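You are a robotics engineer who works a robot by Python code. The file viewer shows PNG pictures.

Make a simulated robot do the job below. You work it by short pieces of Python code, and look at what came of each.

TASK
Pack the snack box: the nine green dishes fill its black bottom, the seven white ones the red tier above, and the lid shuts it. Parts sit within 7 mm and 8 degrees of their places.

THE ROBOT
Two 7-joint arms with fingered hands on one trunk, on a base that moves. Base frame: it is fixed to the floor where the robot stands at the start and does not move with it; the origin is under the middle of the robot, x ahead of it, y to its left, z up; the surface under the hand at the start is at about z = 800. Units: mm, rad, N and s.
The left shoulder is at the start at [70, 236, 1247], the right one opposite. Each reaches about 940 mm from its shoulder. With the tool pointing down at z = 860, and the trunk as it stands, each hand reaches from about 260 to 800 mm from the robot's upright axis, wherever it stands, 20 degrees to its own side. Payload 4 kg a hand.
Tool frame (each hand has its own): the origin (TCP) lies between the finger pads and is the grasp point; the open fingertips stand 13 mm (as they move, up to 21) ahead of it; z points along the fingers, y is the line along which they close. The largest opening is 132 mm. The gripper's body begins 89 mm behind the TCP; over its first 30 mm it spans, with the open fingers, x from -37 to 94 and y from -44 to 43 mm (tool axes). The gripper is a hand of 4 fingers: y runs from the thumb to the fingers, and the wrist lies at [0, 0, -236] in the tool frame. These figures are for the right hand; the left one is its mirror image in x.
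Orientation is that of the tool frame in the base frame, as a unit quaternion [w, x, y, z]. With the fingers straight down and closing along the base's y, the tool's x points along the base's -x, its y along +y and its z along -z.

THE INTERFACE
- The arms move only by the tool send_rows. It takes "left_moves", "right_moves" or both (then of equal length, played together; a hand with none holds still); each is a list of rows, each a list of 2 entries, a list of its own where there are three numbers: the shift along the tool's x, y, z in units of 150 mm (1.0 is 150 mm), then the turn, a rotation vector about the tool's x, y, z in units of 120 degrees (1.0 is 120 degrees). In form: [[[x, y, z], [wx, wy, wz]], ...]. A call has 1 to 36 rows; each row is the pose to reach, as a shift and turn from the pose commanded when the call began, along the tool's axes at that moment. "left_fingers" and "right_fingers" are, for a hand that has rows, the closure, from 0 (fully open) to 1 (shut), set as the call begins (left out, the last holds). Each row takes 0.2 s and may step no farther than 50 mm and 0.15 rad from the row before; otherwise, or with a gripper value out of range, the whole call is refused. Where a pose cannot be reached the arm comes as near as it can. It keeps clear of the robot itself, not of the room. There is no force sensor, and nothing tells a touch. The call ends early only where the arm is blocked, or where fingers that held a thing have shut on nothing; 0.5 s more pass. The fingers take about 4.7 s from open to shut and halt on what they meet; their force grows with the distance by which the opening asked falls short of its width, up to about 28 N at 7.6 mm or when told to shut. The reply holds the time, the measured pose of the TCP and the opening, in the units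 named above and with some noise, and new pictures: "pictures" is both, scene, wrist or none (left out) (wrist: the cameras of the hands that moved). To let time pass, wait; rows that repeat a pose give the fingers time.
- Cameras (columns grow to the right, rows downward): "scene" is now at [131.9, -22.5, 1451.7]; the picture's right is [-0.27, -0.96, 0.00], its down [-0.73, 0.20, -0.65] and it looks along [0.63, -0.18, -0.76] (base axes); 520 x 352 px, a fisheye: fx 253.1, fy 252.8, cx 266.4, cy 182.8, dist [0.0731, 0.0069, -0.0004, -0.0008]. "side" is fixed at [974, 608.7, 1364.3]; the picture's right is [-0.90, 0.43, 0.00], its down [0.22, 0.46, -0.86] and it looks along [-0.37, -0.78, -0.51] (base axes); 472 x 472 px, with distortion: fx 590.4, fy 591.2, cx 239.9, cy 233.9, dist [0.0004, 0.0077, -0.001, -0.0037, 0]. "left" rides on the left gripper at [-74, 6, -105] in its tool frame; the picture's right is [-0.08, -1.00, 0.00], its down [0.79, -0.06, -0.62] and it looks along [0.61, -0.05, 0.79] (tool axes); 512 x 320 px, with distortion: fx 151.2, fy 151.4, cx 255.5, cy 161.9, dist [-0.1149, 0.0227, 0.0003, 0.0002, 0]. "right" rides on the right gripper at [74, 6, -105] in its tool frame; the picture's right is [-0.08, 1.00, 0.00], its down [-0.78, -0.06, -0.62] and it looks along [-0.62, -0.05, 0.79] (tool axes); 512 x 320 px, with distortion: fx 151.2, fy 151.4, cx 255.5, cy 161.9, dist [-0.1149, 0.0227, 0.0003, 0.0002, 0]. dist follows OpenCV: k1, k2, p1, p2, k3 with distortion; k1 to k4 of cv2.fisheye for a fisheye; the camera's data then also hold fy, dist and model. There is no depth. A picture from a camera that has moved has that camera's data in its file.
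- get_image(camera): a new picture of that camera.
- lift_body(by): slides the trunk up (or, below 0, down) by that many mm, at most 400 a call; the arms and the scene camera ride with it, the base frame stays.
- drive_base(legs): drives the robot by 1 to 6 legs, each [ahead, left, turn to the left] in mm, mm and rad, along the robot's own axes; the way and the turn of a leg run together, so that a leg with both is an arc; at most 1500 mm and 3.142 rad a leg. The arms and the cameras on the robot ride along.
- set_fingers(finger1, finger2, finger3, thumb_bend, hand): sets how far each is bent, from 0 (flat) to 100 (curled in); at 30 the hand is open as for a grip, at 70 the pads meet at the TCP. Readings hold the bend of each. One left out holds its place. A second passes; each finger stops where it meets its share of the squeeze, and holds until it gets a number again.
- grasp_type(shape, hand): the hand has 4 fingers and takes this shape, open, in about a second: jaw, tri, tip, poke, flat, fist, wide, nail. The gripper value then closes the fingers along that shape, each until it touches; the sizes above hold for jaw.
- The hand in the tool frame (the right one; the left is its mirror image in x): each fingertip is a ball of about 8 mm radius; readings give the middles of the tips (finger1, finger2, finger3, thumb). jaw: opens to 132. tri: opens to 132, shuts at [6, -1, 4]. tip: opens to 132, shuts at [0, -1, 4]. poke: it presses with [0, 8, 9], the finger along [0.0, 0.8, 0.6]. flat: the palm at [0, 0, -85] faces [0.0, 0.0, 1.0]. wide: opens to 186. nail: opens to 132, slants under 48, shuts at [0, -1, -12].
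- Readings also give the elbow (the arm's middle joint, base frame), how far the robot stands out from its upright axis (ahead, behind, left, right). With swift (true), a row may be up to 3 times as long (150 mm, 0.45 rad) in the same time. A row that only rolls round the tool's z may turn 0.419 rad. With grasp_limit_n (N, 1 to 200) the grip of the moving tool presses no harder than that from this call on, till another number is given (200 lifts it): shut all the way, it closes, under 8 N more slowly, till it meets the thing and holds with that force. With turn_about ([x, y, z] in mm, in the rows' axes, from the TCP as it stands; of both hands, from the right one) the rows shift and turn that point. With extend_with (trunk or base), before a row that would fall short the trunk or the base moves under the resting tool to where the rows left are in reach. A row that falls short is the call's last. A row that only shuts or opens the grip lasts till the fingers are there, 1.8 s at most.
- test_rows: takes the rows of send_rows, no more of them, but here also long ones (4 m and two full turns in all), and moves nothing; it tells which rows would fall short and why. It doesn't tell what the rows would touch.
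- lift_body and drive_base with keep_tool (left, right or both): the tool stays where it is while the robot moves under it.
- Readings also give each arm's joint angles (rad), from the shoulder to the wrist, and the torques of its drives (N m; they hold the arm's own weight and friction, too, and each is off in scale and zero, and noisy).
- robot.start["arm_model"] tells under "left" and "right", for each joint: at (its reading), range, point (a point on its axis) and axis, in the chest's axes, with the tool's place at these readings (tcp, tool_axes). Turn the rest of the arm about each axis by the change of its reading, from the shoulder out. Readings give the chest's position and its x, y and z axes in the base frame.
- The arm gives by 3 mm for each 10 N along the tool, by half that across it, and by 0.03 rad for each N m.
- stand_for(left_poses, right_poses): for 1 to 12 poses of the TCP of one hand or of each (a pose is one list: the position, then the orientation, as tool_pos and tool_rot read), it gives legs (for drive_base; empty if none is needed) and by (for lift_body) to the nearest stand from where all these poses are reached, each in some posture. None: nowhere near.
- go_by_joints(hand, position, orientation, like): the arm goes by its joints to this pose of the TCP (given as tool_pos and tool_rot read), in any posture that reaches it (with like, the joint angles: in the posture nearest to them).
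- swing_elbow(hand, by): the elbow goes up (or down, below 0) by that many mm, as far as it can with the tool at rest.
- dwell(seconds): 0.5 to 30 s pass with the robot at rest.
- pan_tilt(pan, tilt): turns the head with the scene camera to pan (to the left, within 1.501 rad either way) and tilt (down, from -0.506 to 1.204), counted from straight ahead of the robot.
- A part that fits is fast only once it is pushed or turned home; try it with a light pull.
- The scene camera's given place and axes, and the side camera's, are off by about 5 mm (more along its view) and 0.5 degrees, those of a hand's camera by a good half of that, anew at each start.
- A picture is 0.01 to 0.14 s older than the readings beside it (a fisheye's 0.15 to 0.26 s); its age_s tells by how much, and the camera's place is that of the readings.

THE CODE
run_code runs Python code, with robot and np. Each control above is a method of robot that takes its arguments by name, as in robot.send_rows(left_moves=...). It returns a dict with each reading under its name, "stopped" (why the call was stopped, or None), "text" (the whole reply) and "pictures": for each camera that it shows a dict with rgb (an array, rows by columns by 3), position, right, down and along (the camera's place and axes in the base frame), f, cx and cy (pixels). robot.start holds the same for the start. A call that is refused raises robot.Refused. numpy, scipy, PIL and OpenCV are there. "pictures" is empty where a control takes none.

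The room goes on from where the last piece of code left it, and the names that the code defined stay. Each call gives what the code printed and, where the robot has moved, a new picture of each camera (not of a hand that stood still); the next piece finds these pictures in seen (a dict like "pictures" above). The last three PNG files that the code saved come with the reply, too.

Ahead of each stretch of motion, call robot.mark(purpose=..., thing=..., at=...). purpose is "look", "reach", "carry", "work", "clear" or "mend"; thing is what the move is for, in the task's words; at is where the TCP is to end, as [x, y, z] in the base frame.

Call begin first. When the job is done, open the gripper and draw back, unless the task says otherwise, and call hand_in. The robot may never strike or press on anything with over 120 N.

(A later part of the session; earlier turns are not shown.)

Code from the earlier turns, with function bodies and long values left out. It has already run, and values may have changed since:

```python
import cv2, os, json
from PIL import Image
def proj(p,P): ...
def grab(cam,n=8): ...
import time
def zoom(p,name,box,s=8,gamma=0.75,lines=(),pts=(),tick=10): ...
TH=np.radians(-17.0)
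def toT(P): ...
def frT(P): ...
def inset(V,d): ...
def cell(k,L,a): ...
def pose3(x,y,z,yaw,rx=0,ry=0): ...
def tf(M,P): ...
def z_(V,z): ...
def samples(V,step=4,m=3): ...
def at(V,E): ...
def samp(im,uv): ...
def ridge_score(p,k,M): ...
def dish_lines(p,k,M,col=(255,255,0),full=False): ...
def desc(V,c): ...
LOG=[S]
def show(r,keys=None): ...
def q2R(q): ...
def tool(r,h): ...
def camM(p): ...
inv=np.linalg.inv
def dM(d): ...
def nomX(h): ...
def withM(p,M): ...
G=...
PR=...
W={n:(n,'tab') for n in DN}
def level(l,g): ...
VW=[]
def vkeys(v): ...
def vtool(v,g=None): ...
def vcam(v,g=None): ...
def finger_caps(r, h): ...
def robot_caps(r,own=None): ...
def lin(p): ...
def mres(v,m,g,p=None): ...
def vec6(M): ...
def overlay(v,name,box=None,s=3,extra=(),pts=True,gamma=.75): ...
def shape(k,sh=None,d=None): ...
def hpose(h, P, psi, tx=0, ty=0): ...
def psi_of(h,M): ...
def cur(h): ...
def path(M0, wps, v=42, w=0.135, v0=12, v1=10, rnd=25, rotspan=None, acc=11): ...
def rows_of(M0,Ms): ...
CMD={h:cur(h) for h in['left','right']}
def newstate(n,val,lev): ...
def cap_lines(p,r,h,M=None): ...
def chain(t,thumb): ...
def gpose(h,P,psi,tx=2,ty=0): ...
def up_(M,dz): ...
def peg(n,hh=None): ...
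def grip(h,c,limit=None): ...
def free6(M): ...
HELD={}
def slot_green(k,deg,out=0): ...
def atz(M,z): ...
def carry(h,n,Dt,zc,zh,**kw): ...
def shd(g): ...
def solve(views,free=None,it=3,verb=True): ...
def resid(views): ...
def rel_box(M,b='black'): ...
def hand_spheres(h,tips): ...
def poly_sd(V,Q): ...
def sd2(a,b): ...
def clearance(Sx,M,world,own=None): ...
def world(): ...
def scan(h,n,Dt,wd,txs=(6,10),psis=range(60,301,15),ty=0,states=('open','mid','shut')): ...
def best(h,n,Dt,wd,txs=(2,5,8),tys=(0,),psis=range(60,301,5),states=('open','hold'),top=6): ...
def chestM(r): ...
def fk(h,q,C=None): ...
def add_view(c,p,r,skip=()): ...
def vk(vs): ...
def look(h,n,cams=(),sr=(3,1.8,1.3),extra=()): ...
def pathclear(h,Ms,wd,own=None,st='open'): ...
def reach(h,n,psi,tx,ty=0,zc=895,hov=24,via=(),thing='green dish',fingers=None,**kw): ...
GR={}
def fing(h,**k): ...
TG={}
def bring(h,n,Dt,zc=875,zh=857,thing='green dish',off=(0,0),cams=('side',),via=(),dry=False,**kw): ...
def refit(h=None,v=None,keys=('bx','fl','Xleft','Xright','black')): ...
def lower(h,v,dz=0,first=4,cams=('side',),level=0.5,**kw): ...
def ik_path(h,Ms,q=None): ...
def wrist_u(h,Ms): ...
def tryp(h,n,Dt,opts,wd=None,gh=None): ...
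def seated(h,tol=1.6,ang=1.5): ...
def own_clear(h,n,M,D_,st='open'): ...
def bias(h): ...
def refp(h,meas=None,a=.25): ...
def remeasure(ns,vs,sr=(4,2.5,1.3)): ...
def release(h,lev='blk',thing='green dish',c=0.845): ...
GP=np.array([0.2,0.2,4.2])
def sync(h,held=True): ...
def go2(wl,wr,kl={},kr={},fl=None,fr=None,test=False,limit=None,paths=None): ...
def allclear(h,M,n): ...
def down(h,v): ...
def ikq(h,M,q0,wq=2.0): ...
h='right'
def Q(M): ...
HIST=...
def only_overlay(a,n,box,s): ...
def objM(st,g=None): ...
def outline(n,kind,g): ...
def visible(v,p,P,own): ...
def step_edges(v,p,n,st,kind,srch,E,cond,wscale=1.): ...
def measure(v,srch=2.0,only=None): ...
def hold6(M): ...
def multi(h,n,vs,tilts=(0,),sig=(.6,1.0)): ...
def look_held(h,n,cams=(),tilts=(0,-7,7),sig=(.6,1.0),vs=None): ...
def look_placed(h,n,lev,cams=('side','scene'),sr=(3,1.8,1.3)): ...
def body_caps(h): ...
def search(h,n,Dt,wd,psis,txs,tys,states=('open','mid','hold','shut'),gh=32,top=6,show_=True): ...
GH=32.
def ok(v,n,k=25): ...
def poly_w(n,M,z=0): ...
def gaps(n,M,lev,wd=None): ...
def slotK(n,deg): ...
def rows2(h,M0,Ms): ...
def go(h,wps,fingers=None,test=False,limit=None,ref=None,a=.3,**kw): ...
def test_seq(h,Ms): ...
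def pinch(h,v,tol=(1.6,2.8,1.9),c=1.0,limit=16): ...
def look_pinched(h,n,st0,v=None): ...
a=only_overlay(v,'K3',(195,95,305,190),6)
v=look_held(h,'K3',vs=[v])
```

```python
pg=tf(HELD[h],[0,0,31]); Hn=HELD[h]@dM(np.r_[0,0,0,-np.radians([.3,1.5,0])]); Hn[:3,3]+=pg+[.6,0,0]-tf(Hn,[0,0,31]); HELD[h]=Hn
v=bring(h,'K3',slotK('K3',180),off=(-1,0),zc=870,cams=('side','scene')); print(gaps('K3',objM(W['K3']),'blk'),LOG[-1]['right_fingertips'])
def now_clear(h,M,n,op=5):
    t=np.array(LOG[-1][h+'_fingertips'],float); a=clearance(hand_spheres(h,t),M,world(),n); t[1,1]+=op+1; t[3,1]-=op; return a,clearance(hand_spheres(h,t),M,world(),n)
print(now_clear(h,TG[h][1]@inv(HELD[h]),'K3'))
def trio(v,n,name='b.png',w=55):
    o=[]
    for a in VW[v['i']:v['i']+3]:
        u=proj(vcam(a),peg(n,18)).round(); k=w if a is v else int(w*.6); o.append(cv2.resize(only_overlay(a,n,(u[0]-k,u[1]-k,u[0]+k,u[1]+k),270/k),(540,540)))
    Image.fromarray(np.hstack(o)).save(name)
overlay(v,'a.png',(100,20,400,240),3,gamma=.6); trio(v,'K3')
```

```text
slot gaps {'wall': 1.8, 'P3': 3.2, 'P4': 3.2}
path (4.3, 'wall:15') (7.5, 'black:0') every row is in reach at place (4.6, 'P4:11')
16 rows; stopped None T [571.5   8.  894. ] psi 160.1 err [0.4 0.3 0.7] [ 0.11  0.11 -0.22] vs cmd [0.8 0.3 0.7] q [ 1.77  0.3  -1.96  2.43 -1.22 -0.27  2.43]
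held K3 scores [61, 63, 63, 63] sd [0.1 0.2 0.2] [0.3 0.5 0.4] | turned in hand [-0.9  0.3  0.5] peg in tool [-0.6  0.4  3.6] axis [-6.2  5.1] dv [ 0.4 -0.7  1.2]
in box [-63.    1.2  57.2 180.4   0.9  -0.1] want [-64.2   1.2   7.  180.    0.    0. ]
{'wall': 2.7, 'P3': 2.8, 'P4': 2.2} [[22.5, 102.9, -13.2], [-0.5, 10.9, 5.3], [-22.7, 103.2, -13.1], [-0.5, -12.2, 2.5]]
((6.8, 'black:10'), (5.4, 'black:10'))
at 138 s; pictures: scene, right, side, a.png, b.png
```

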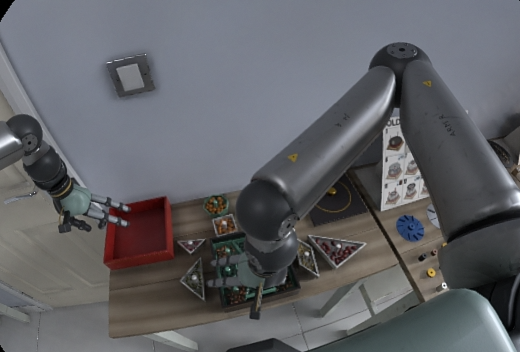

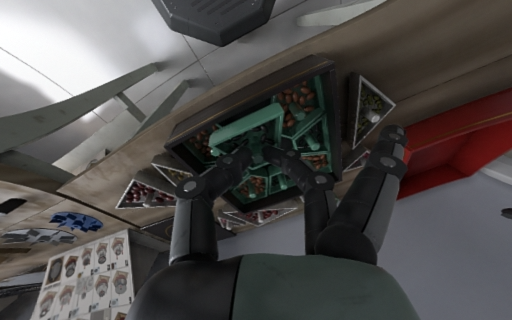

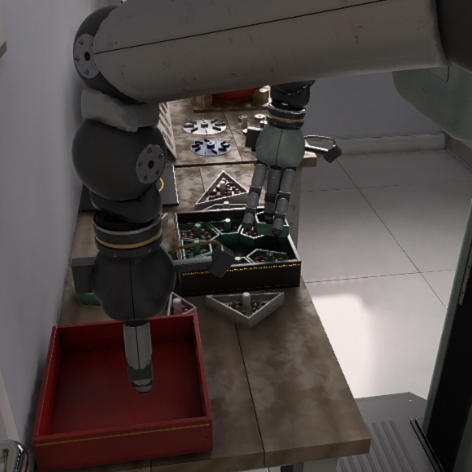

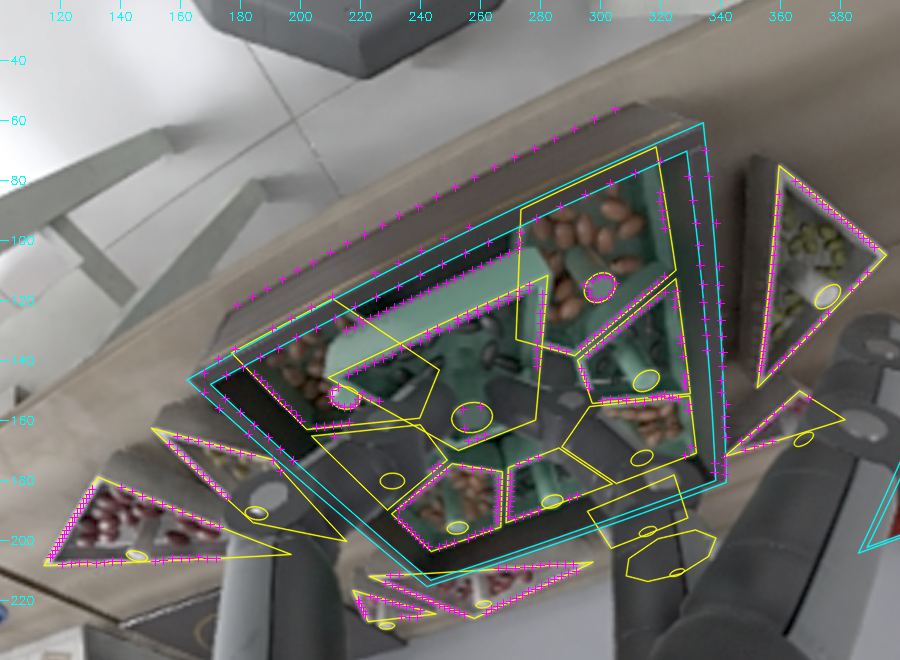

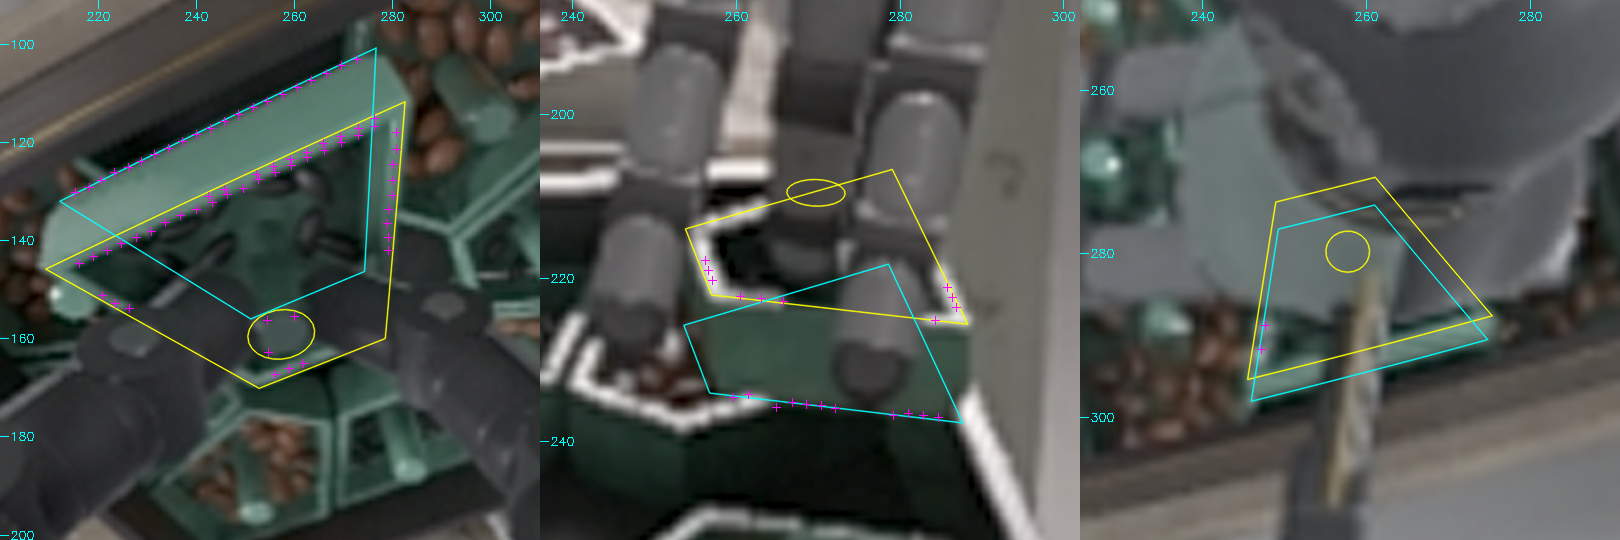

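```python
v=lower(h,v,dz=-.2,first=14,level=.5,a=.5); print(gaps('K3',objM(W['K3']),'blk'))
seated(h,1.4); print(clearance(hand_spheres(h,[[23,98,-8.5],[0,18,5],[-23,98,-8.5],[0,-19.7,3]]),vtool(v),world(),'K3'))
robot.mark(purpose='clear',thing='green dish',at=up_(cur(h),45)[:3,3].round().tolist())
fing(h,finger2=63.5,thumb_bend=64); v=look_placed(h,'K3','blk'); print(gaps('K3',objM(W['K3']),'blk'))
overlay(v,'a.png',(130,40,400,230),3.5,gamma=.6);
```

```text
8 rows; stopped None T [569.7   8.3 843.4] psi 160.0 err [-0.2  0.5  1. ] [-0.03  0.13  0.14] vs cmd [0.2 0.5 0.8] q [ 1.65  0.28 -2.05  2.34 -1.19 -0.4   2.36]
held K3 scores [20, 20, 20, 19] sd [0.2 0.2 0.3] [0.6 0.6 0.5] | turned in hand [-0.4 -0.1 -0.4] peg in tool [-0.4  0.3  3.5] axis [-6.5  4.7] dv [-0.3 -1.1  0.8]
in box [-64.7   0.9   7.1 179.6   0.8   0.1] want [-64.2   1.2   7.  180.    0.    0. ]
{'wall': 1.0, 'P3': 3.5, 'P4': 3.0}
off [0.6 0.3 0.1] [-0.4 -0.8 -0.1]
(0.7, 'black:2')
fing None 142.2 108.3 [0.0, 64.0, 0.0, 68.0] [[22.5, 102.9, -13.2], [-0.1, 17.4, 5.1], [-22.7, 103.2, -13.1], [-0.5, -15.1, 5.2]]
placed K3 [-64.7  -1.3   7.  180.5  -0.   -0. ] [0.172 0.194 0.012] dv [ 0.441 -0.066  0.934 -0.001 -0.001  0.002]
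{'wall': 0.9, 'P3': 5.8, 'P4': 0.8}
at 142 s; pictures: scene, right, side, a.png
```

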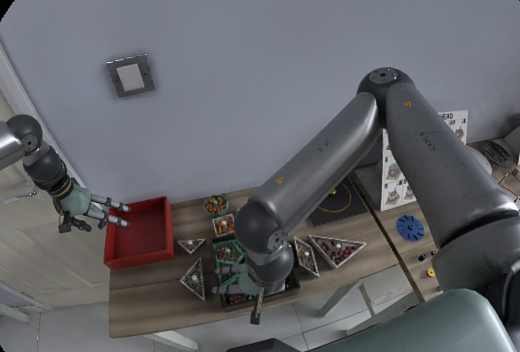

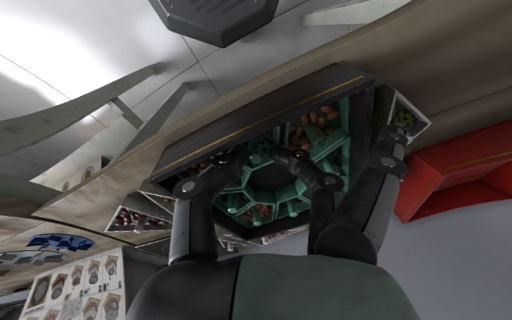

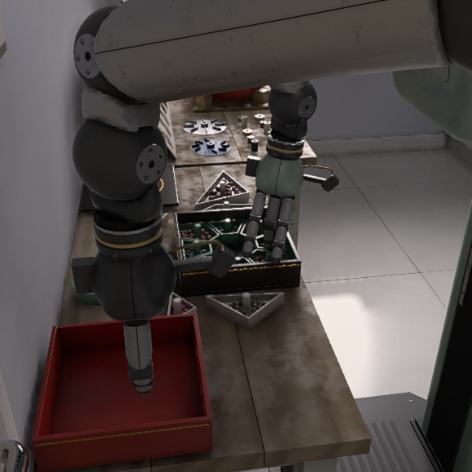

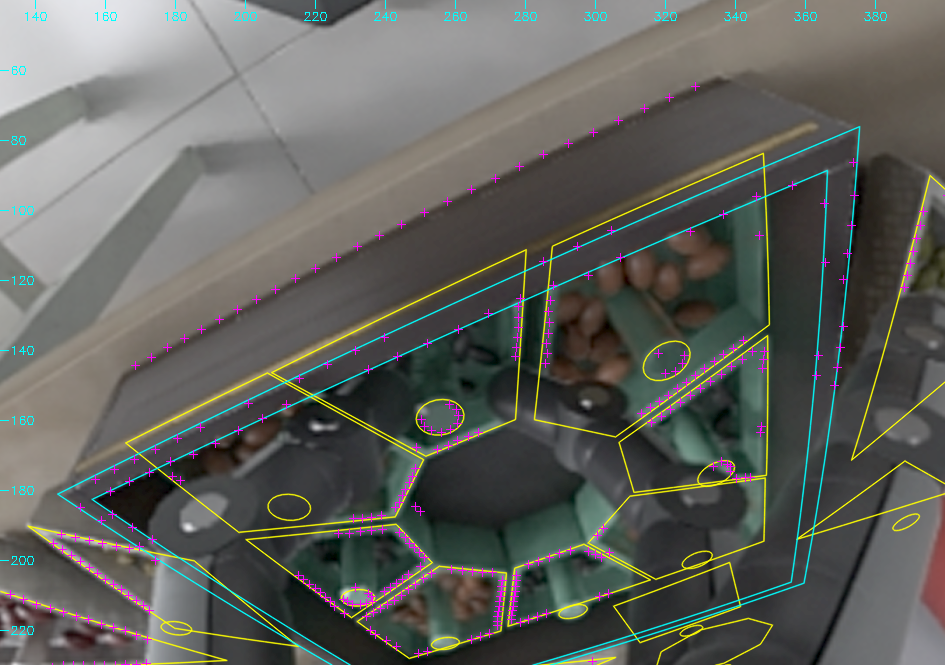

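```python
GH=31.
o=search(h,'O',slot_green('O',45),world(),range(190,225,5),(8,10,12),(6,9,12),gh=GH,top=4)
_,ps,_,tx,ty=o[0][:5]
Mg=gpose(h,peg('O'),ps,tx,ty); print(wrist_u(h,path(cur(h),[atz(cur(h),885),atz(Mg,885),Mg])))
v=reach(h,'O',ps,tx,ty,zc=885,hov=22,fingers=0.84); ok(v,'O')
vs=[add_view(c,grab(c,4),LOG[-1]) for c in('side','scene')]
GN=['P1','P2','P3','P4','K1','K2','K3','K4']
remeasure(GN,vs+[v],sr=(2,1.3))
overlay(v,'a.png',(100,20,400,240),3,gamma=.6); overlay(vs[1],'b.png',(195,215,315,315),8,gamma=.6,pts=False);
```

```text
right O rot 13
   (7.4, 210, 223, 12, 12, (9.8, 'wall:15'), (7.7, 'black:2'), 5.4)
   (6.9, 210, 223, 12, 9, (6.9, 'wall:15'), (8.9, 'black:2'), 5.5)
   (6.2, 210, 223, 10, 9, (8.0, 'wall:15'), (6.2, 'black:2'), 5.9)
   (5.9, 215, 228, 12, 9, (6.4, 'wall:15'), (5.9, 'black:2'), 5.4)
(array([ 843.,    2., 1086.]), array([ 1.62,  0.22, -2.08,  1.3 , -0.8 ,  0.22,  0.67]))
path (5.4, 'K3:11') every row is in reach
13 rows; stopped None T [861.3  69.8 855.5] psi 209.8 err [ 0.1  1.6 -1.6] [ 0.25 -0.   -0.22] vs cmd [ 0.5  1.2 -1.3] q [ 1.67  0.24 -2.08  1.36 -0.81  0.23  0.71]
look O pts 61 moved [ 0.3 -0.3] 0.3 peg in tool [ 3.7 -5.  23.5] dv [ 0.862 -1.006 -0.262 -0.001 -0.001 -0.001]
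  P1 [53.7 53.6 45.1] moved [-0.1 -0.7] [0.47 0.45 0.02]
  P2 [ 56.4 -53.7 316.1] moved [1.1 0.2] [0.26 0.34 0.01]
  P3 [-53.6  54.8 135.3] moved [-0.3 -0.3] [0.31 0.27 0.01]
  P4 [-55.2 -53.  225.4] moved [0.1 0.5] [0.28 0.31 0.01]
  K1 [  0.9 -64.1 269.9] moved [ 0.7 -0.2] [0.33 0.27 0.01]
  K2 [ 62.4   2.4 359.7] moved [0.3 1.1] [0.31 0.42 0.01]
  K3 [-65.   -3.1 181. ] moved [-0.8 -1.6] [0.26 0.33 0.01]
  K4 [ 2.5 63.8 88.6] moved [ 1.2 -1. ] [0.3  0.38 0.02]
at 145 s; pictures: scene, right, side, a.png, b.png
```

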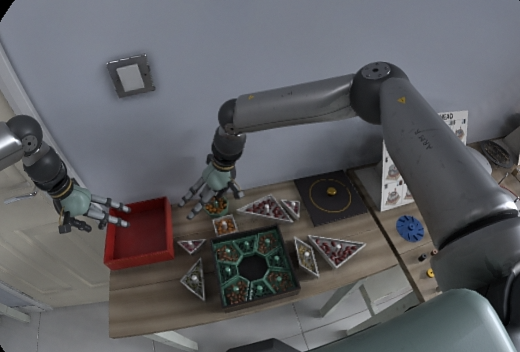

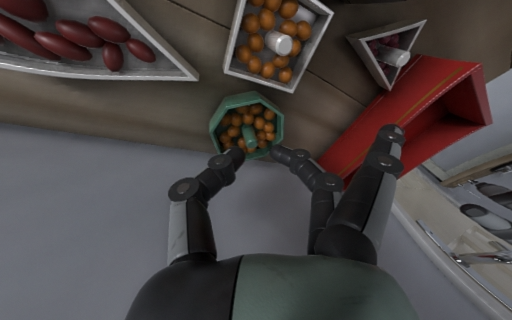

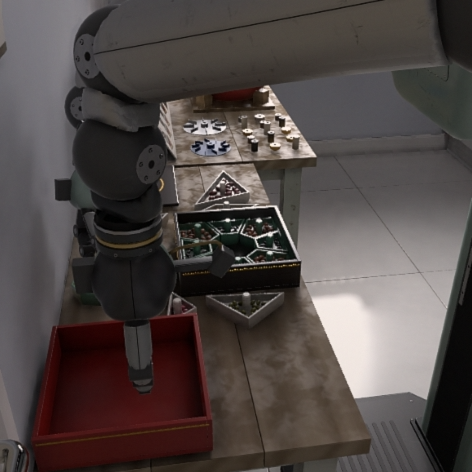

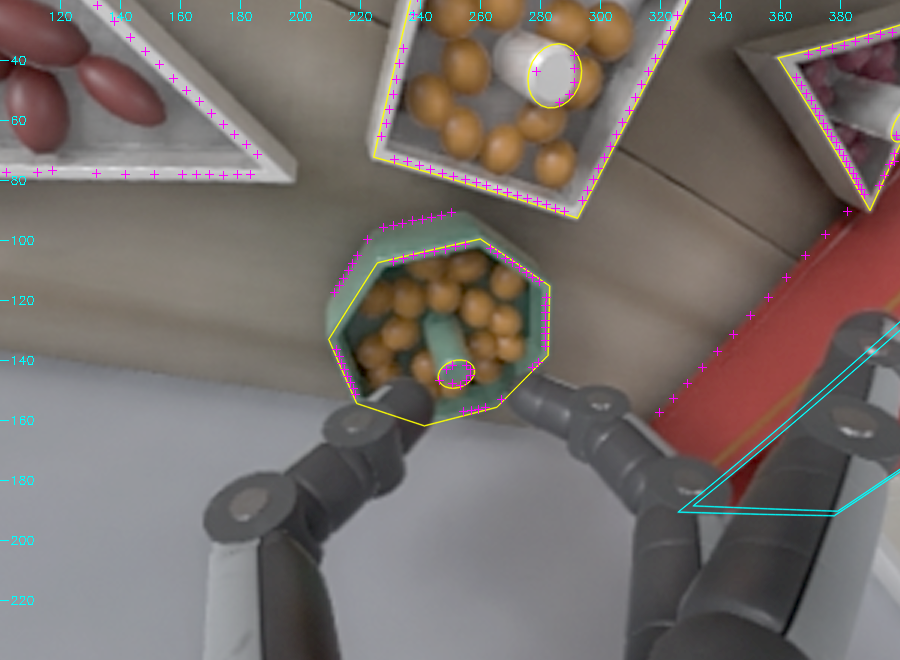

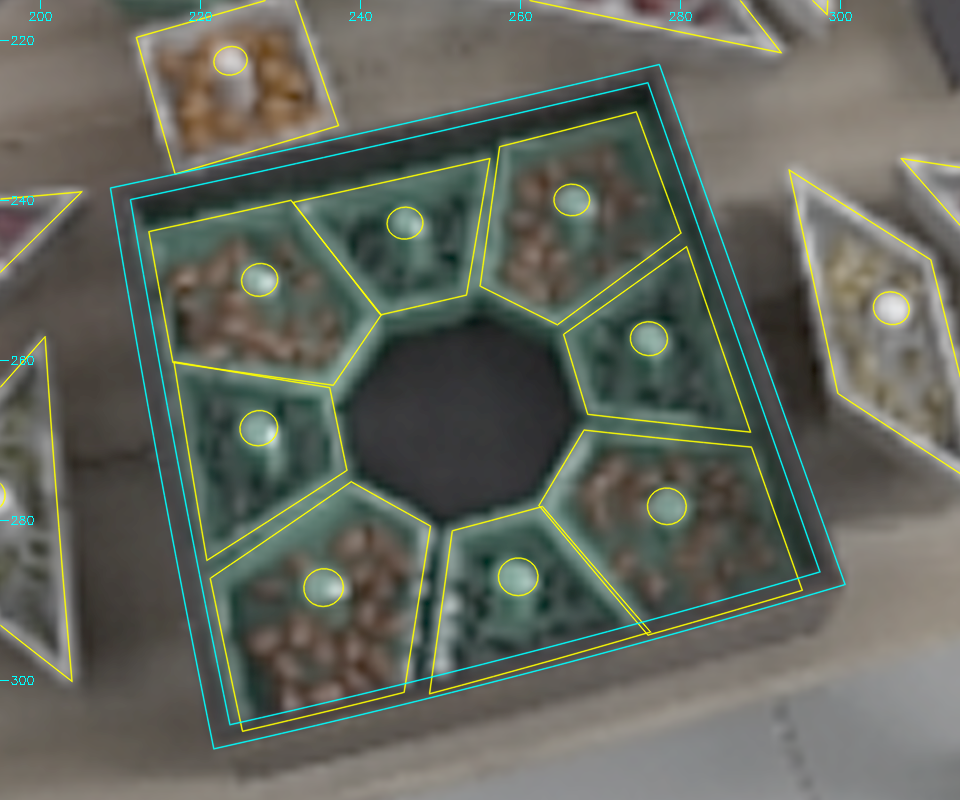

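```python
for n in GN:
    if n!='K3': W[n]=VW[v['i']-1]['W'][n]
v=down(h,v); v=pinch(h,v)
v=bring(h,'O',slot_green('O',45),zc=870,zh=838,cams=('side','scene'))
remeasure(GN,[v],sr=(2,1.3)); HELD[h]=inv(vtool(v))@objM(W['O'])
print(gaps('O',objM(W['O']),'blk'),gaps('O',slot_green('O',45),'blk'),now_clear(h,TG[h][1]@inv(HELD[h]),'O'))
overlay(v,'a.png',(100,0,420,240),3.5,gamma=.6); trio(v,'O')
```

```text
clear [(9.6, 'wall:15'), (9.6, 'wall:15'), (9.6, 'wall:15')] own rim (np.float64(5.5), 11)
4 rows; stopped None T [861.1  69.4 837.5] psi 209.8 err [-0.5  1.6  2.7] [ 0.15 -0.13 -0.25] vs cmd [-0.3  1.7  2.2] q [ 1.63  0.23 -2.09  1.33 -0.79  0.22  0.69]
look O pts 39 moved [-0.4  0. ] -0.2 peg in tool [-0.3  0.9  5.2] dv [ 1.228 -2.754  0.885 -0.001 -0.002 -0.001]
grip None 148.5 7.9 [[23.0, 90.8, -3.5], [0.0, 12.3, 5.2], [-23.5, 91.3, -3.2], [0.3, -12.4, 2.1]] [861.1  69.3 837. ]
pinched O slid [0.8 1.4] 0.5 peg in tool [-1.5  2.   5.9] fit 44 0.51 [31, 23, 29]
path (10.1, 'wall:15') (8.0, 'K2:0') every row is in reach at place (9.1, 'P2:11')
14 rows; stopped None T [635.7   1.9 874. ] psi 222.6 err [ 0.  -1.3  0.1] [-0.13 -0.   -0.1 ] vs cmd [ 0.1 -0.7  0.8] q [ 1.76  0.62 -2.1   2.23 -0.84 -0.13  0.77]
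held O scores [67, 67, 67, 67] sd [0.1 0.1 0.2] [0.5 0.3 0.3] | turned in hand [ 1.4 -1.1  0.9] peg in tool [-0.9  1.4  4.9] axis [-11.   10.7] dv [-0.  -1.8  0.1]
in box [ 1.4 -2.7 38.2 46.1  1.7  0.2] want [-0. -0.  7. 45.  0.  0.]
  P1 [54.  54.4 44.9] moved [ 0.4 -0. ] [0.37 0.42 0.02]
  P2 [ 55.7 -54.  315.4] moved [0.2 0.1] [0.16 0.17 0.01]
  P3 [-53.8  55.  135.3] moved [-0.4 -0. ] [0.2  0.23 0.01]
  P4 [-54.8 -53.8 225.4] moved [ 0.3 -0.3] [0.12 0.12 0.01]
  K1 [  0.5 -63.5 270.5] moved [0.5 0.5] [0.13 0.11 0.01]
  K2 [62.6  1.7  0.4] moved [0.3 0.4] [0.55 0.36 0.02]
  K3 [-65.1  -1.4 180.5] moved [0.3 1.7] [0.15 0.16 0.01]
  K4 [ 1.4 64.5 89.8] moved [ 0.3 -0. ] [0.29 0.44 0.01]
{'wall': 50.3, 'K1': -0.8, 'P2': 0.5, 'P1': 3.8, 'K3': 5.6, 'K2': 0.3, 'P3': 6.2, 'P4': 1.8, 'K4': 6.0} {'wall': 53.9, 'K1': 2.6, 'P2': 4.0, 'P1': 3.1, 'K3': 4.2, 'K2': 1.7, 'P3': 3.4, 'P4': 3.2, 'K4': 3.6} ((8.8, 'P3:2'), (8.8, 'P3:2'))
at 152 s; pictures: scene, right, side, a.png, b.png
```

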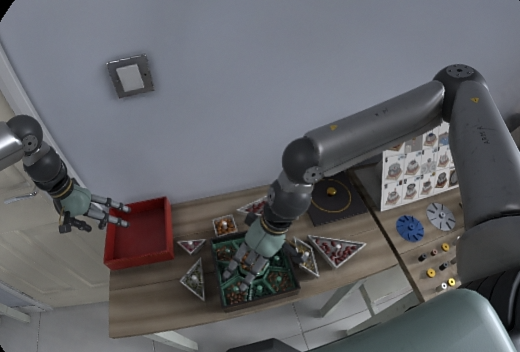

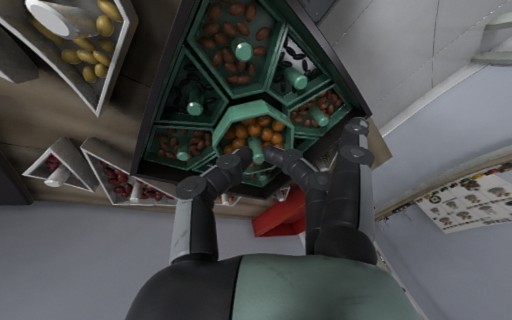

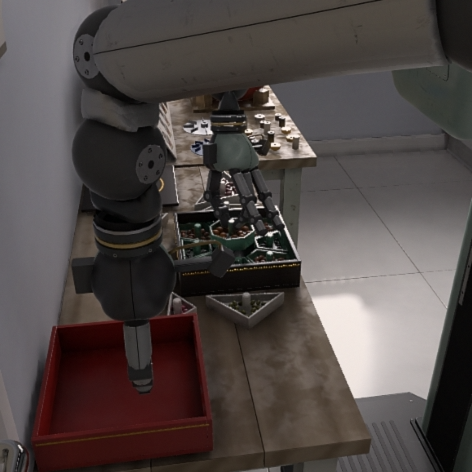

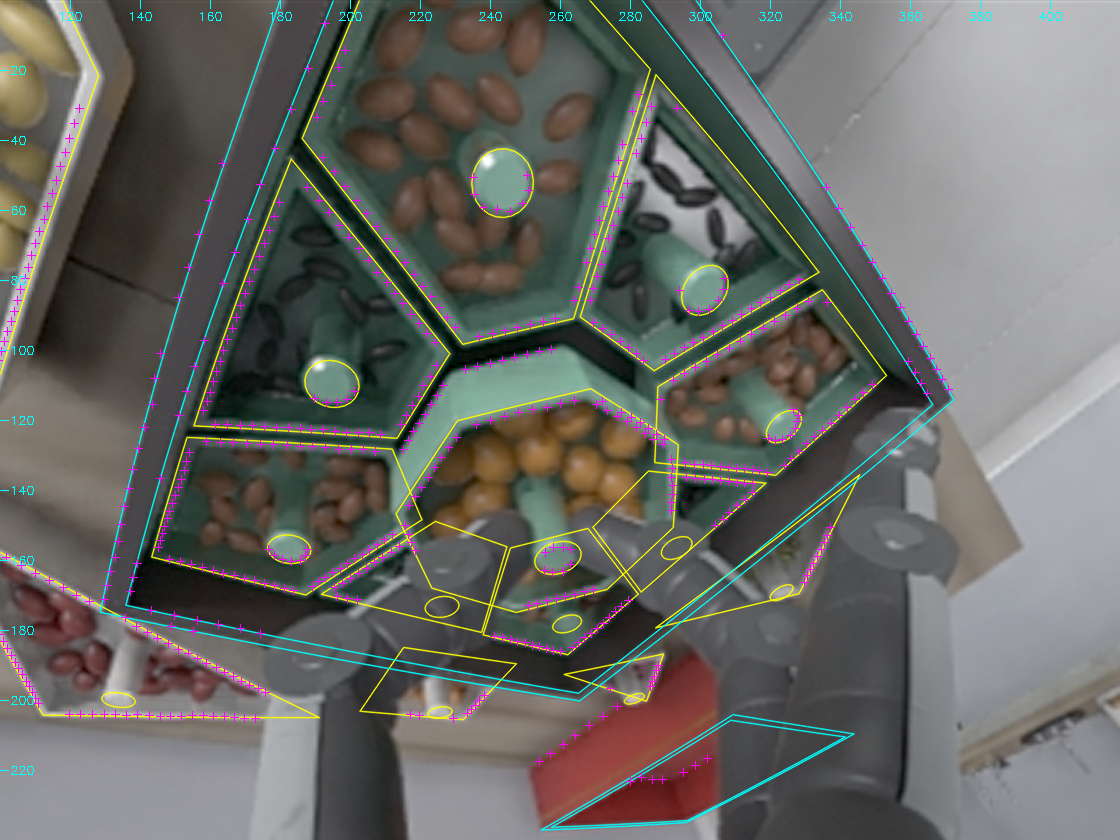

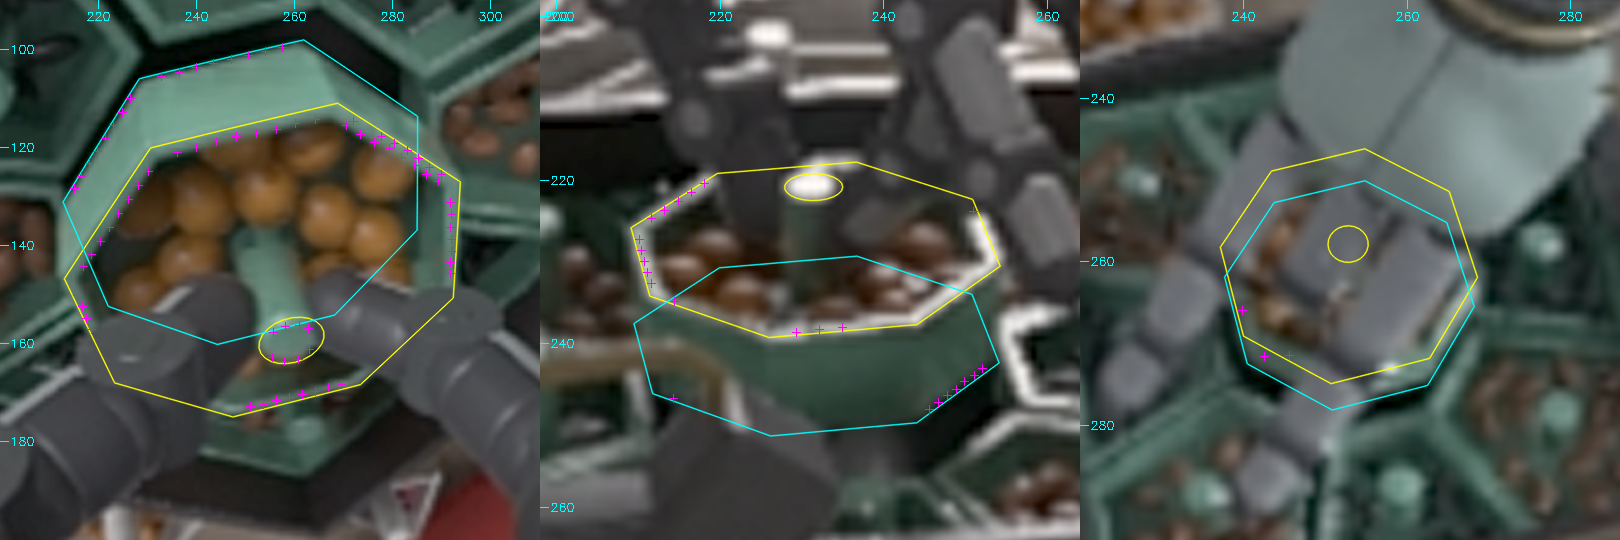

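```python
t=time.time(); refit(h,v); print(time.time()-t)
print(np.array([G['v%d'%a['i']][:3] for a in VW if a['c']=='right']).std(0))
Dt=objM(W['black'])@pose3(-.9,.3,G['fl'][0],np.radians(45)); TG[h]=('O',Dt); print(gaps('O',Dt,'blk'))
v=lower(h,v,dz=-.2,first=2,level=.7,a=.55); print(gaps('O',objM(W['O']),'blk'))
overlay(v,'a.png',(130,40,400,230),3.5,gamma=.6)
seated(h,2); v=release(h); print(gaps('O',objM(W['O']),'blk'))
```

```text
bx [96.367  5.935 50.08   4.007] [0.03 0.01 0.04 0.04]
  fl [7.035 7.164] [0.02 0.1 ]
  Xleft [ 3.965  1.428 -3.107 -0.002 -0.003 -0.003] [0.13 0.16 0.17 0.   0.   0.  ]
  Xright [-1.58  -2.48  -4.434  0.004  0.002  0.004] [0.14 0.17 0.16 0.   0.   0.  ]
  black [ 609.525 -178.728   -0.296] [0.08 0.08 0.  ]
  in box [ 1.5 -2.7 38.3 46.1  1.7  0.3] dv [-0.661 -1.399 -0.194 -0.002 -0.001 -0.005]
17.011695861816406
[0.408 0.695 0.612]
{'wall': 53.1, 'K1': 2.9, 'P2': 4.9, 'P1': 3.7, 'K3': 3.2, 'K2': 2.7, 'P3': 2.5, 'P4': 2.7, 'K4': 3.4}
7 rows; stopped None T [633.5   5.9 843.7] psi 221.7 err [-0.8  1.1  1. ] [0.05 0.01 0.12] vs cmd [0.1 0.2 1.6] q [ 1.7   0.57 -2.14  2.19 -0.81 -0.2   0.78]
held O scores [63, 63, 63, 64] sd [0.2 0.1 0.2] [0.5 0.4 0.4] | turned in hand [0.  0.9 0. ] peg in tool [0.1 0.6 5. ] axis [-12.1  10.7] dv [ 0.3 -0.4 -0.4]
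in box [-2.4 -0.3  8.3 45.2 -0.1  0.7] want [-0.9  0.3  7.  45.   0.   0. ]
{'wall': 51.5, 'K1': 2.4, 'P2': 5.4, 'P1': 4.9, 'K3': 1.7, 'K2': 4.0, 'P3': 1.9, 'P4': 1.3, 'K4': 3.9}
off [-1.5  0.6  1.2] [0.2 0.5 0.6]
grip None 154.9 22.0 [[23.0, 102.0, -11.5], [-0.1, 19.4, 5.2], [-23.3, 101.9, -10.9], [-0.1, -19.9, 2.2]] [633.5   5.8 844. ]
placed O [-1.9 -0.2  7.  45.2  0.   0. ] [0.116 0.124 0.013] dv [ 0.41  -0.533  0.143 -0.    -0.    -0.002]
{'wall': 52.0, 'K1': 2.5, 'P2': 5.3, 'P1': 4.7, 'K3': 2.2, 'K2': 3.8, 'P3': 2.2, 'P4': 1.7, 'K4': 3.8}
at 155 s; pictures: scene, right, side, a.png
```

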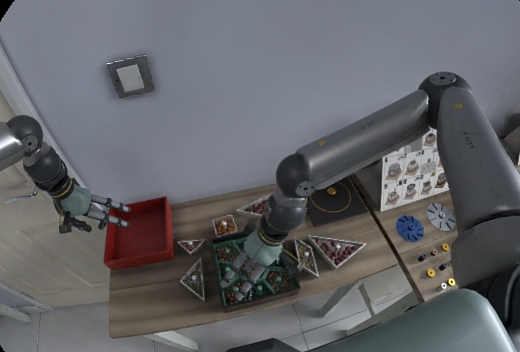

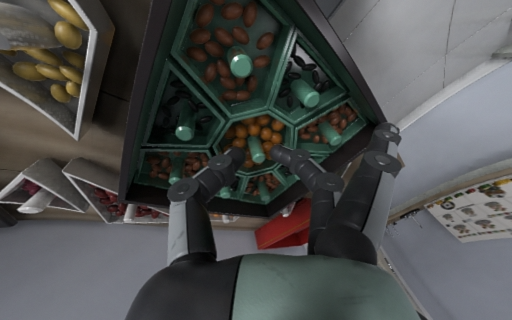

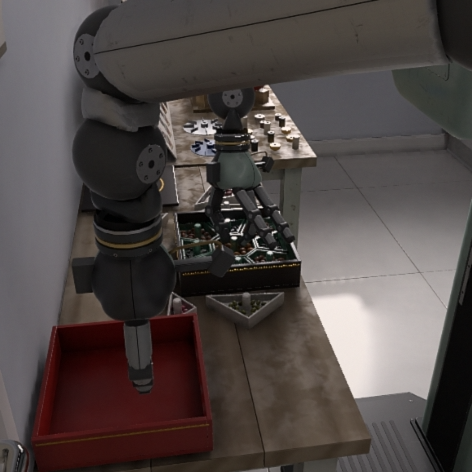

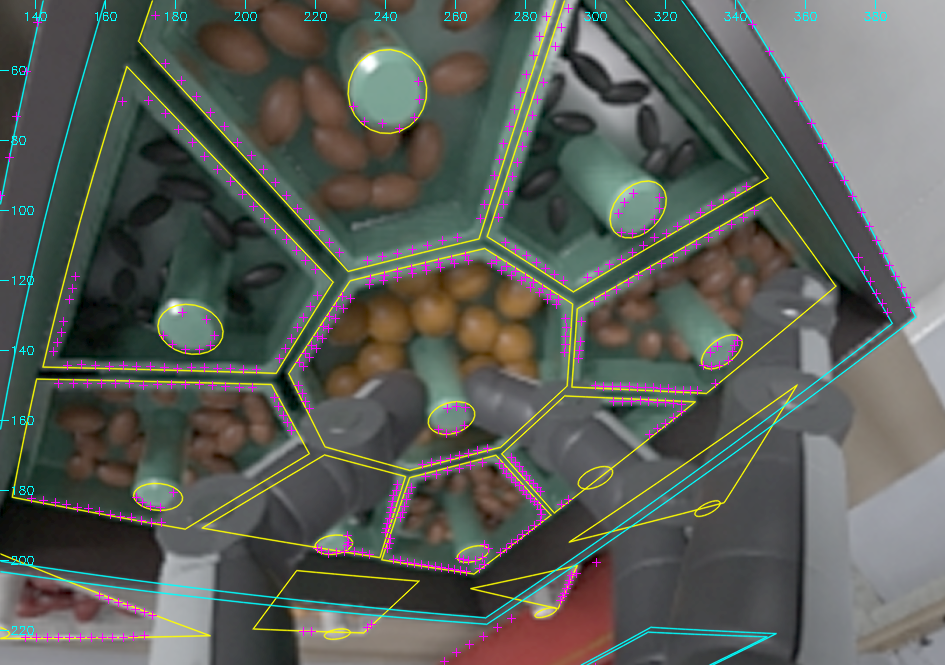

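```python
def go2(wl,wr,kl={},kr={},fl=None,fr=None,test=False,limit=None,paths=None,refs=None,a=.3):
    M0={h:refp(h,refs and refs[h],a) for h in('left','right')}; Ms=paths(M0) if paths else {'left':path(M0['left'],wl,**kl),'right':path(M0['right'],wr,**kr)}
    n=max(len(m) for m in Ms.values())
    for h,w_,k_ in(('left',wl,kl),('right',wr,kr)):
        f=1.
        while len(Ms[h])<n:
            f*=.985; k2={'v':42,'w':.135,'acc':11,**k_}; k2={**k2,'v':k2['v']*f,'w':k2['w']*f,'acc':k2['acc']*f}; Ms[h]=path(M0[h],w_,**k2)
    RC={h:rows2(h,M0[h],Ms[h]) for h in Ms}; ar={h+'_moves':RC[h][0] for h in Ms}; t=robot.test_rows(**ar)['text']; print(n,t.split('\n')[0])
    if test: return Ms
    assert t.startswith('every row')
    if fl is not None: ar['left_fingers']=fl
    if fr is not None: ar['right_fingers']=fr
    if limit: ar['grasp_limit_n']=limit
    r=robot.send_rows(**ar); LOG.append(r)
    for h in Ms:
        CMD[h]=RC[h][1]; M=cur(h); HIST.append((h,CMD[h].copy(),M))
        print(h,'stopped',r['stopped'],'T',toT(M[:3,3]).round(1),'err',(M[:3,3]-Ms[h][-1][:3,3]).round(1),r[h+'_grip_width'],np.round(r[h+'_joint angles'],2))
    assert r['stopped'] is None, r['text']
    return r
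def red_grasp():
    R_=objM(W['red']); a=np.degrees(free6(R_)[3]-TH); o={}
    for h_,s_ in(('left',1),('right',-1)):
        M=hpose(h_,[0,0,0],180+a,4,0); M[:3,3]=tf(R_,[0,93.4*s_,33])-M[:3,:3]@[0,-.3,4.5]; o[h_]=M
    return o
RG=red_grasp(); Rt=objM(W['black'])@pose3(0,0,G['bx'][2],0); Dm=Rt@inv(objM(W['red']))
print(toT(objM(W['red'])[:3,3]),G['red'])
for h_ in RG: test_seq(h_,[up_(cur(h_),40),up_(RG[h_],40),RG[h_],up_(RG[h_],70),up_(Dm@RG[h_],25),Dm@RG[h_]])
```

```text
[811.987 312.581 803.963] [867.897  61.521  -0.296]
every row is in reach
every row is in reach
at 155 s; pictures: scene, side
```

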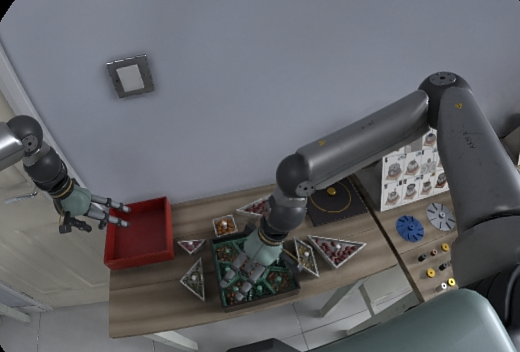

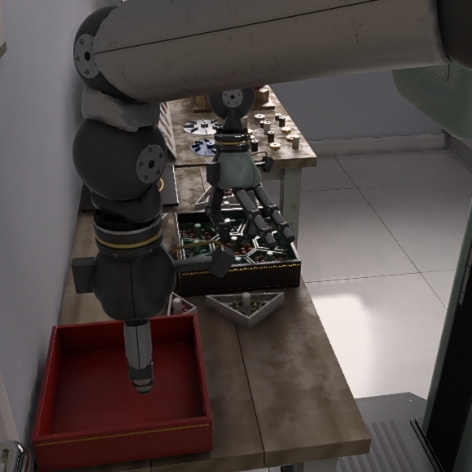

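```python
robot.mark(purpose='reach',thing='red tier',at=RG['right'][:3,3].round().tolist())
Mv=hpose('right',frT([660,35,910]),205,7,6)
go('right',[atz(cur('right'),885),Mv],v=38,v0=11,v1=14,rnd=18)
for h_ in('right','left'): LOG.append(robot.grasp_type(shape='jaw',hand=h_))
go2([up_(RG['left'],42)],[up_(RG['right'],68),up_(RG['right'],42)],kr=dict(v=22),fl=0.8,fr=0.8)
k=newstate('red',G[W['red'][0]].copy(),'foot'); PR[k]=(G[k].copy(),np.array([.5,.5,.005]))
vs=[add_view(c,grab(c,3),LOG[-1]) for c in('left','right','side','scene')]
for s_ in(3,1.8,1.3):
    for a in vs: measure(a,s_)
    solve(vs,free=[k]+vk(vs),verb=False)
print(G[k]-PR[k][0],[G[x] for x in vk(vs[:2])],LOG[-1]['left_fingertips'],LOG[-1]['right_fingertips'])
overlay(vs[0],'a.png',s=2,gamma=.6); overlay(vs[1],'b.png',s=2,gamma=.6); zoom(vs[3]['p'],'c.png',(195,215,315,315),7,gamma=.6);
```

```text
6 rows; stopped None T [660.8  33.7 910. ] psi 205.2 err [ 0.4 -1.5 -0. ] [0.16 0.21 0.22] vs cmd [ 0.6 -1.3  0.8] q [ 1.85  0.4  -2.    2.14 -1.01 -0.01  1.25]
13 every row is in reach
left stopped None T [811.6 408.4 883.3] err [ 0.5  2.4 -0.2] 27.8 [ 1.78  0.84 -2.09  1.53 -1.17  0.21  0.69]
right stopped None T [811.2 219.6 883.6] err [-0.8  0.6  0.1] 25.2 [ 1.68 -0.32 -2.05  0.9  -1.14  0.4   1.3 ]
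[-0.097 -0.021 -0.001] [array([ 0.252, -0.234,  0.251,  0.001, -0.   , -0.   ]), array([-0.682, -0.627, -0.318,  0.001,  0.004,  0.   ])] [[-22.4, 21.2, 4.9], [-0.4, 21.9, 5.1], [23.0, 21.0, 4.7], [-0.1, -22.9, 2.8]] [[23.0, 20.6, 4.9], [0.0, 21.4, 4.7], [-22.7, 20.8, 5.6], [-0.1, -22.8, 3.7]]
at 163 s; pictures: scene, right, left, side, a.png, b.png, c.png
```

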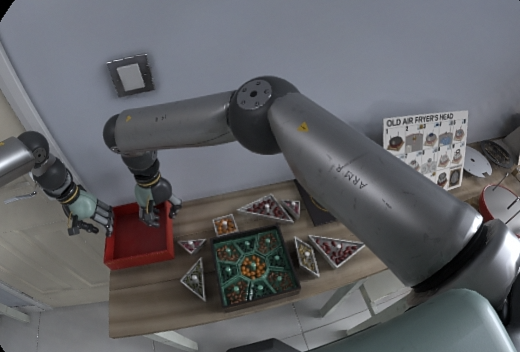

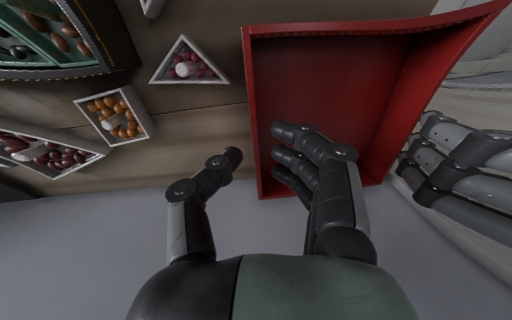

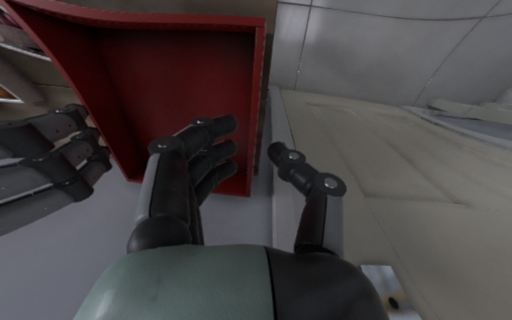

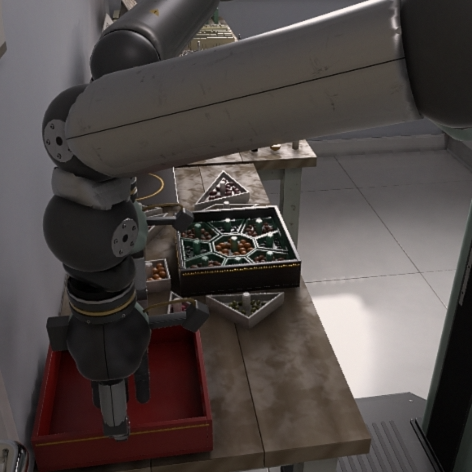

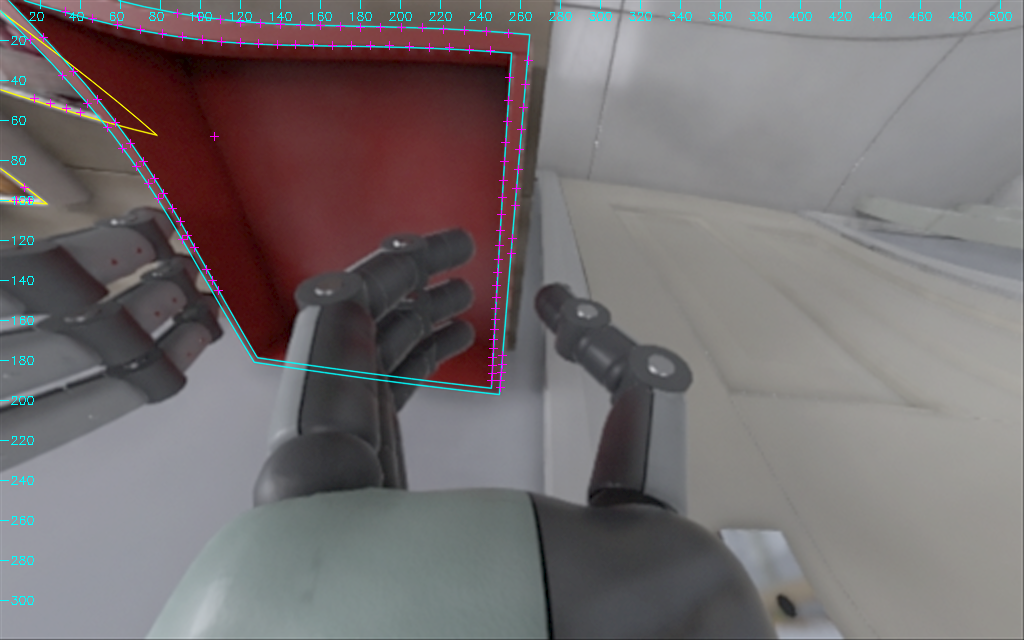

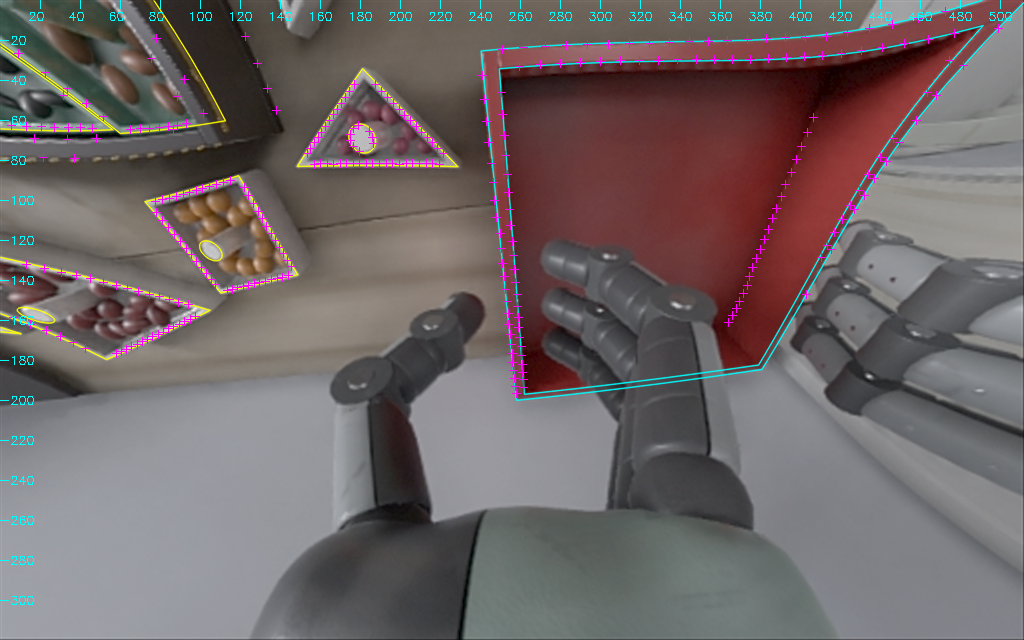

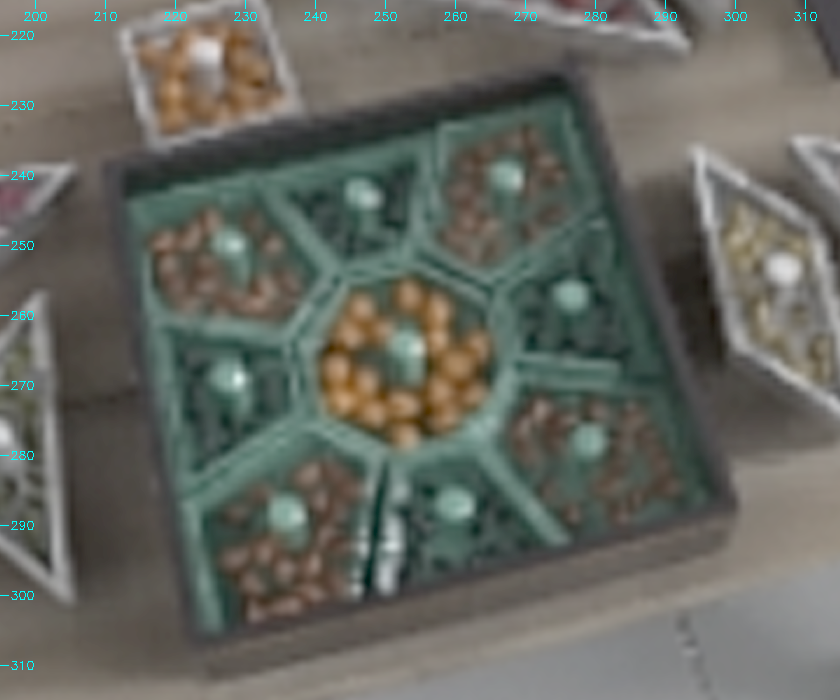

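```python
RG=red_grasp()
go2([RG['left']],[RG['right']],kl=dict(v=13,v1=5),kr=dict(v=13,v1=5),fl=.87,fr=.87,refs={'left':vtool(vs[0]),'right':vtool(vs[1])},a=.5)
def grip2(c,limit=None):
    z=[[[0,0,0],[0,0,0]]]; a=dict(left_moves=z,right_moves=z,left_fingers=c,right_fingers=c)
    if limit: a['grasp_limit_n']=limit
    r=robot.send_rows(**a); LOG.append(r)
    for h_ in('left','right'): print(h_,r['stopped'],r[h_+'_grip_width'],r[h_+'_fingertips'],toT(r[h_+'_tool_pos']).round(1),r[h_+'_joint torques'])
assert max(np.linalg.norm(cur(h_)[:3,3]-RG[h_][:3,3]) for h_ in RG)<3.5
grip2(1.0,24)
def look_red(M,sig=(1.5,.01),cams=('left','right','side','scene')):
    k=newstate('red',free6(M),'free'); PR[k]=(G[k].copy(),np.r_[[sig[0]]*3,[sig[1]]*3])
    vs=[add_view(c,grab(c,3),LOG[-1]) for c in cams]
    for s_ in(4,2.5,1.5,1.3):
        for a in vs: measure(a,s_)
        sd=solve(vs,free=[k]+vk(vs),verb=False)
    print('red moved',(G[k]-PR[k][0])[:3].round(1),np.degrees(G[k]-PR[k][0])[3:].round(1),'sd',sd[k][:3].round(2),'rel black',rel_box(objM(W['red'])),[G[x][:3].round(1) for x in vk(vs[:2])]); return vs
vs=look_red(objM(W['red']))
overlay(vs[0],'a.png',s=2,gamma=.6); overlay(vs[1],'b.png',s=2,gamma=.6);
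```

```text
6 every row is in reach
left stopped None T [813.9 407.4 838.4] err [ 2.3  0.8 -3.1] 16.8 [ 1.69  0.82 -2.09  1.49 -1.09  0.17  0.68]
right stopped None T [812.2 220.  841.6] err [0.5 0.7 0.1] 16.2 [ 1.6  -0.36 -2.13  0.84 -1.07  0.4   1.31]
Traceback (most recent call last):
  File "code89", line 9, in <module>
    assert max(np.linalg.norm(cur(h_)[:3,3]-RG[h_][:3,3]) for h_ in RG)<3.5
           ^^^^^^^^^^^^^^^^^^^^^^^^^^^^^^^^^^^^^^^^^^^^^^^^^^^^^^^^^^^^^^^^
AssertionError
at 164 s; pictures: scene, right, left, side
```

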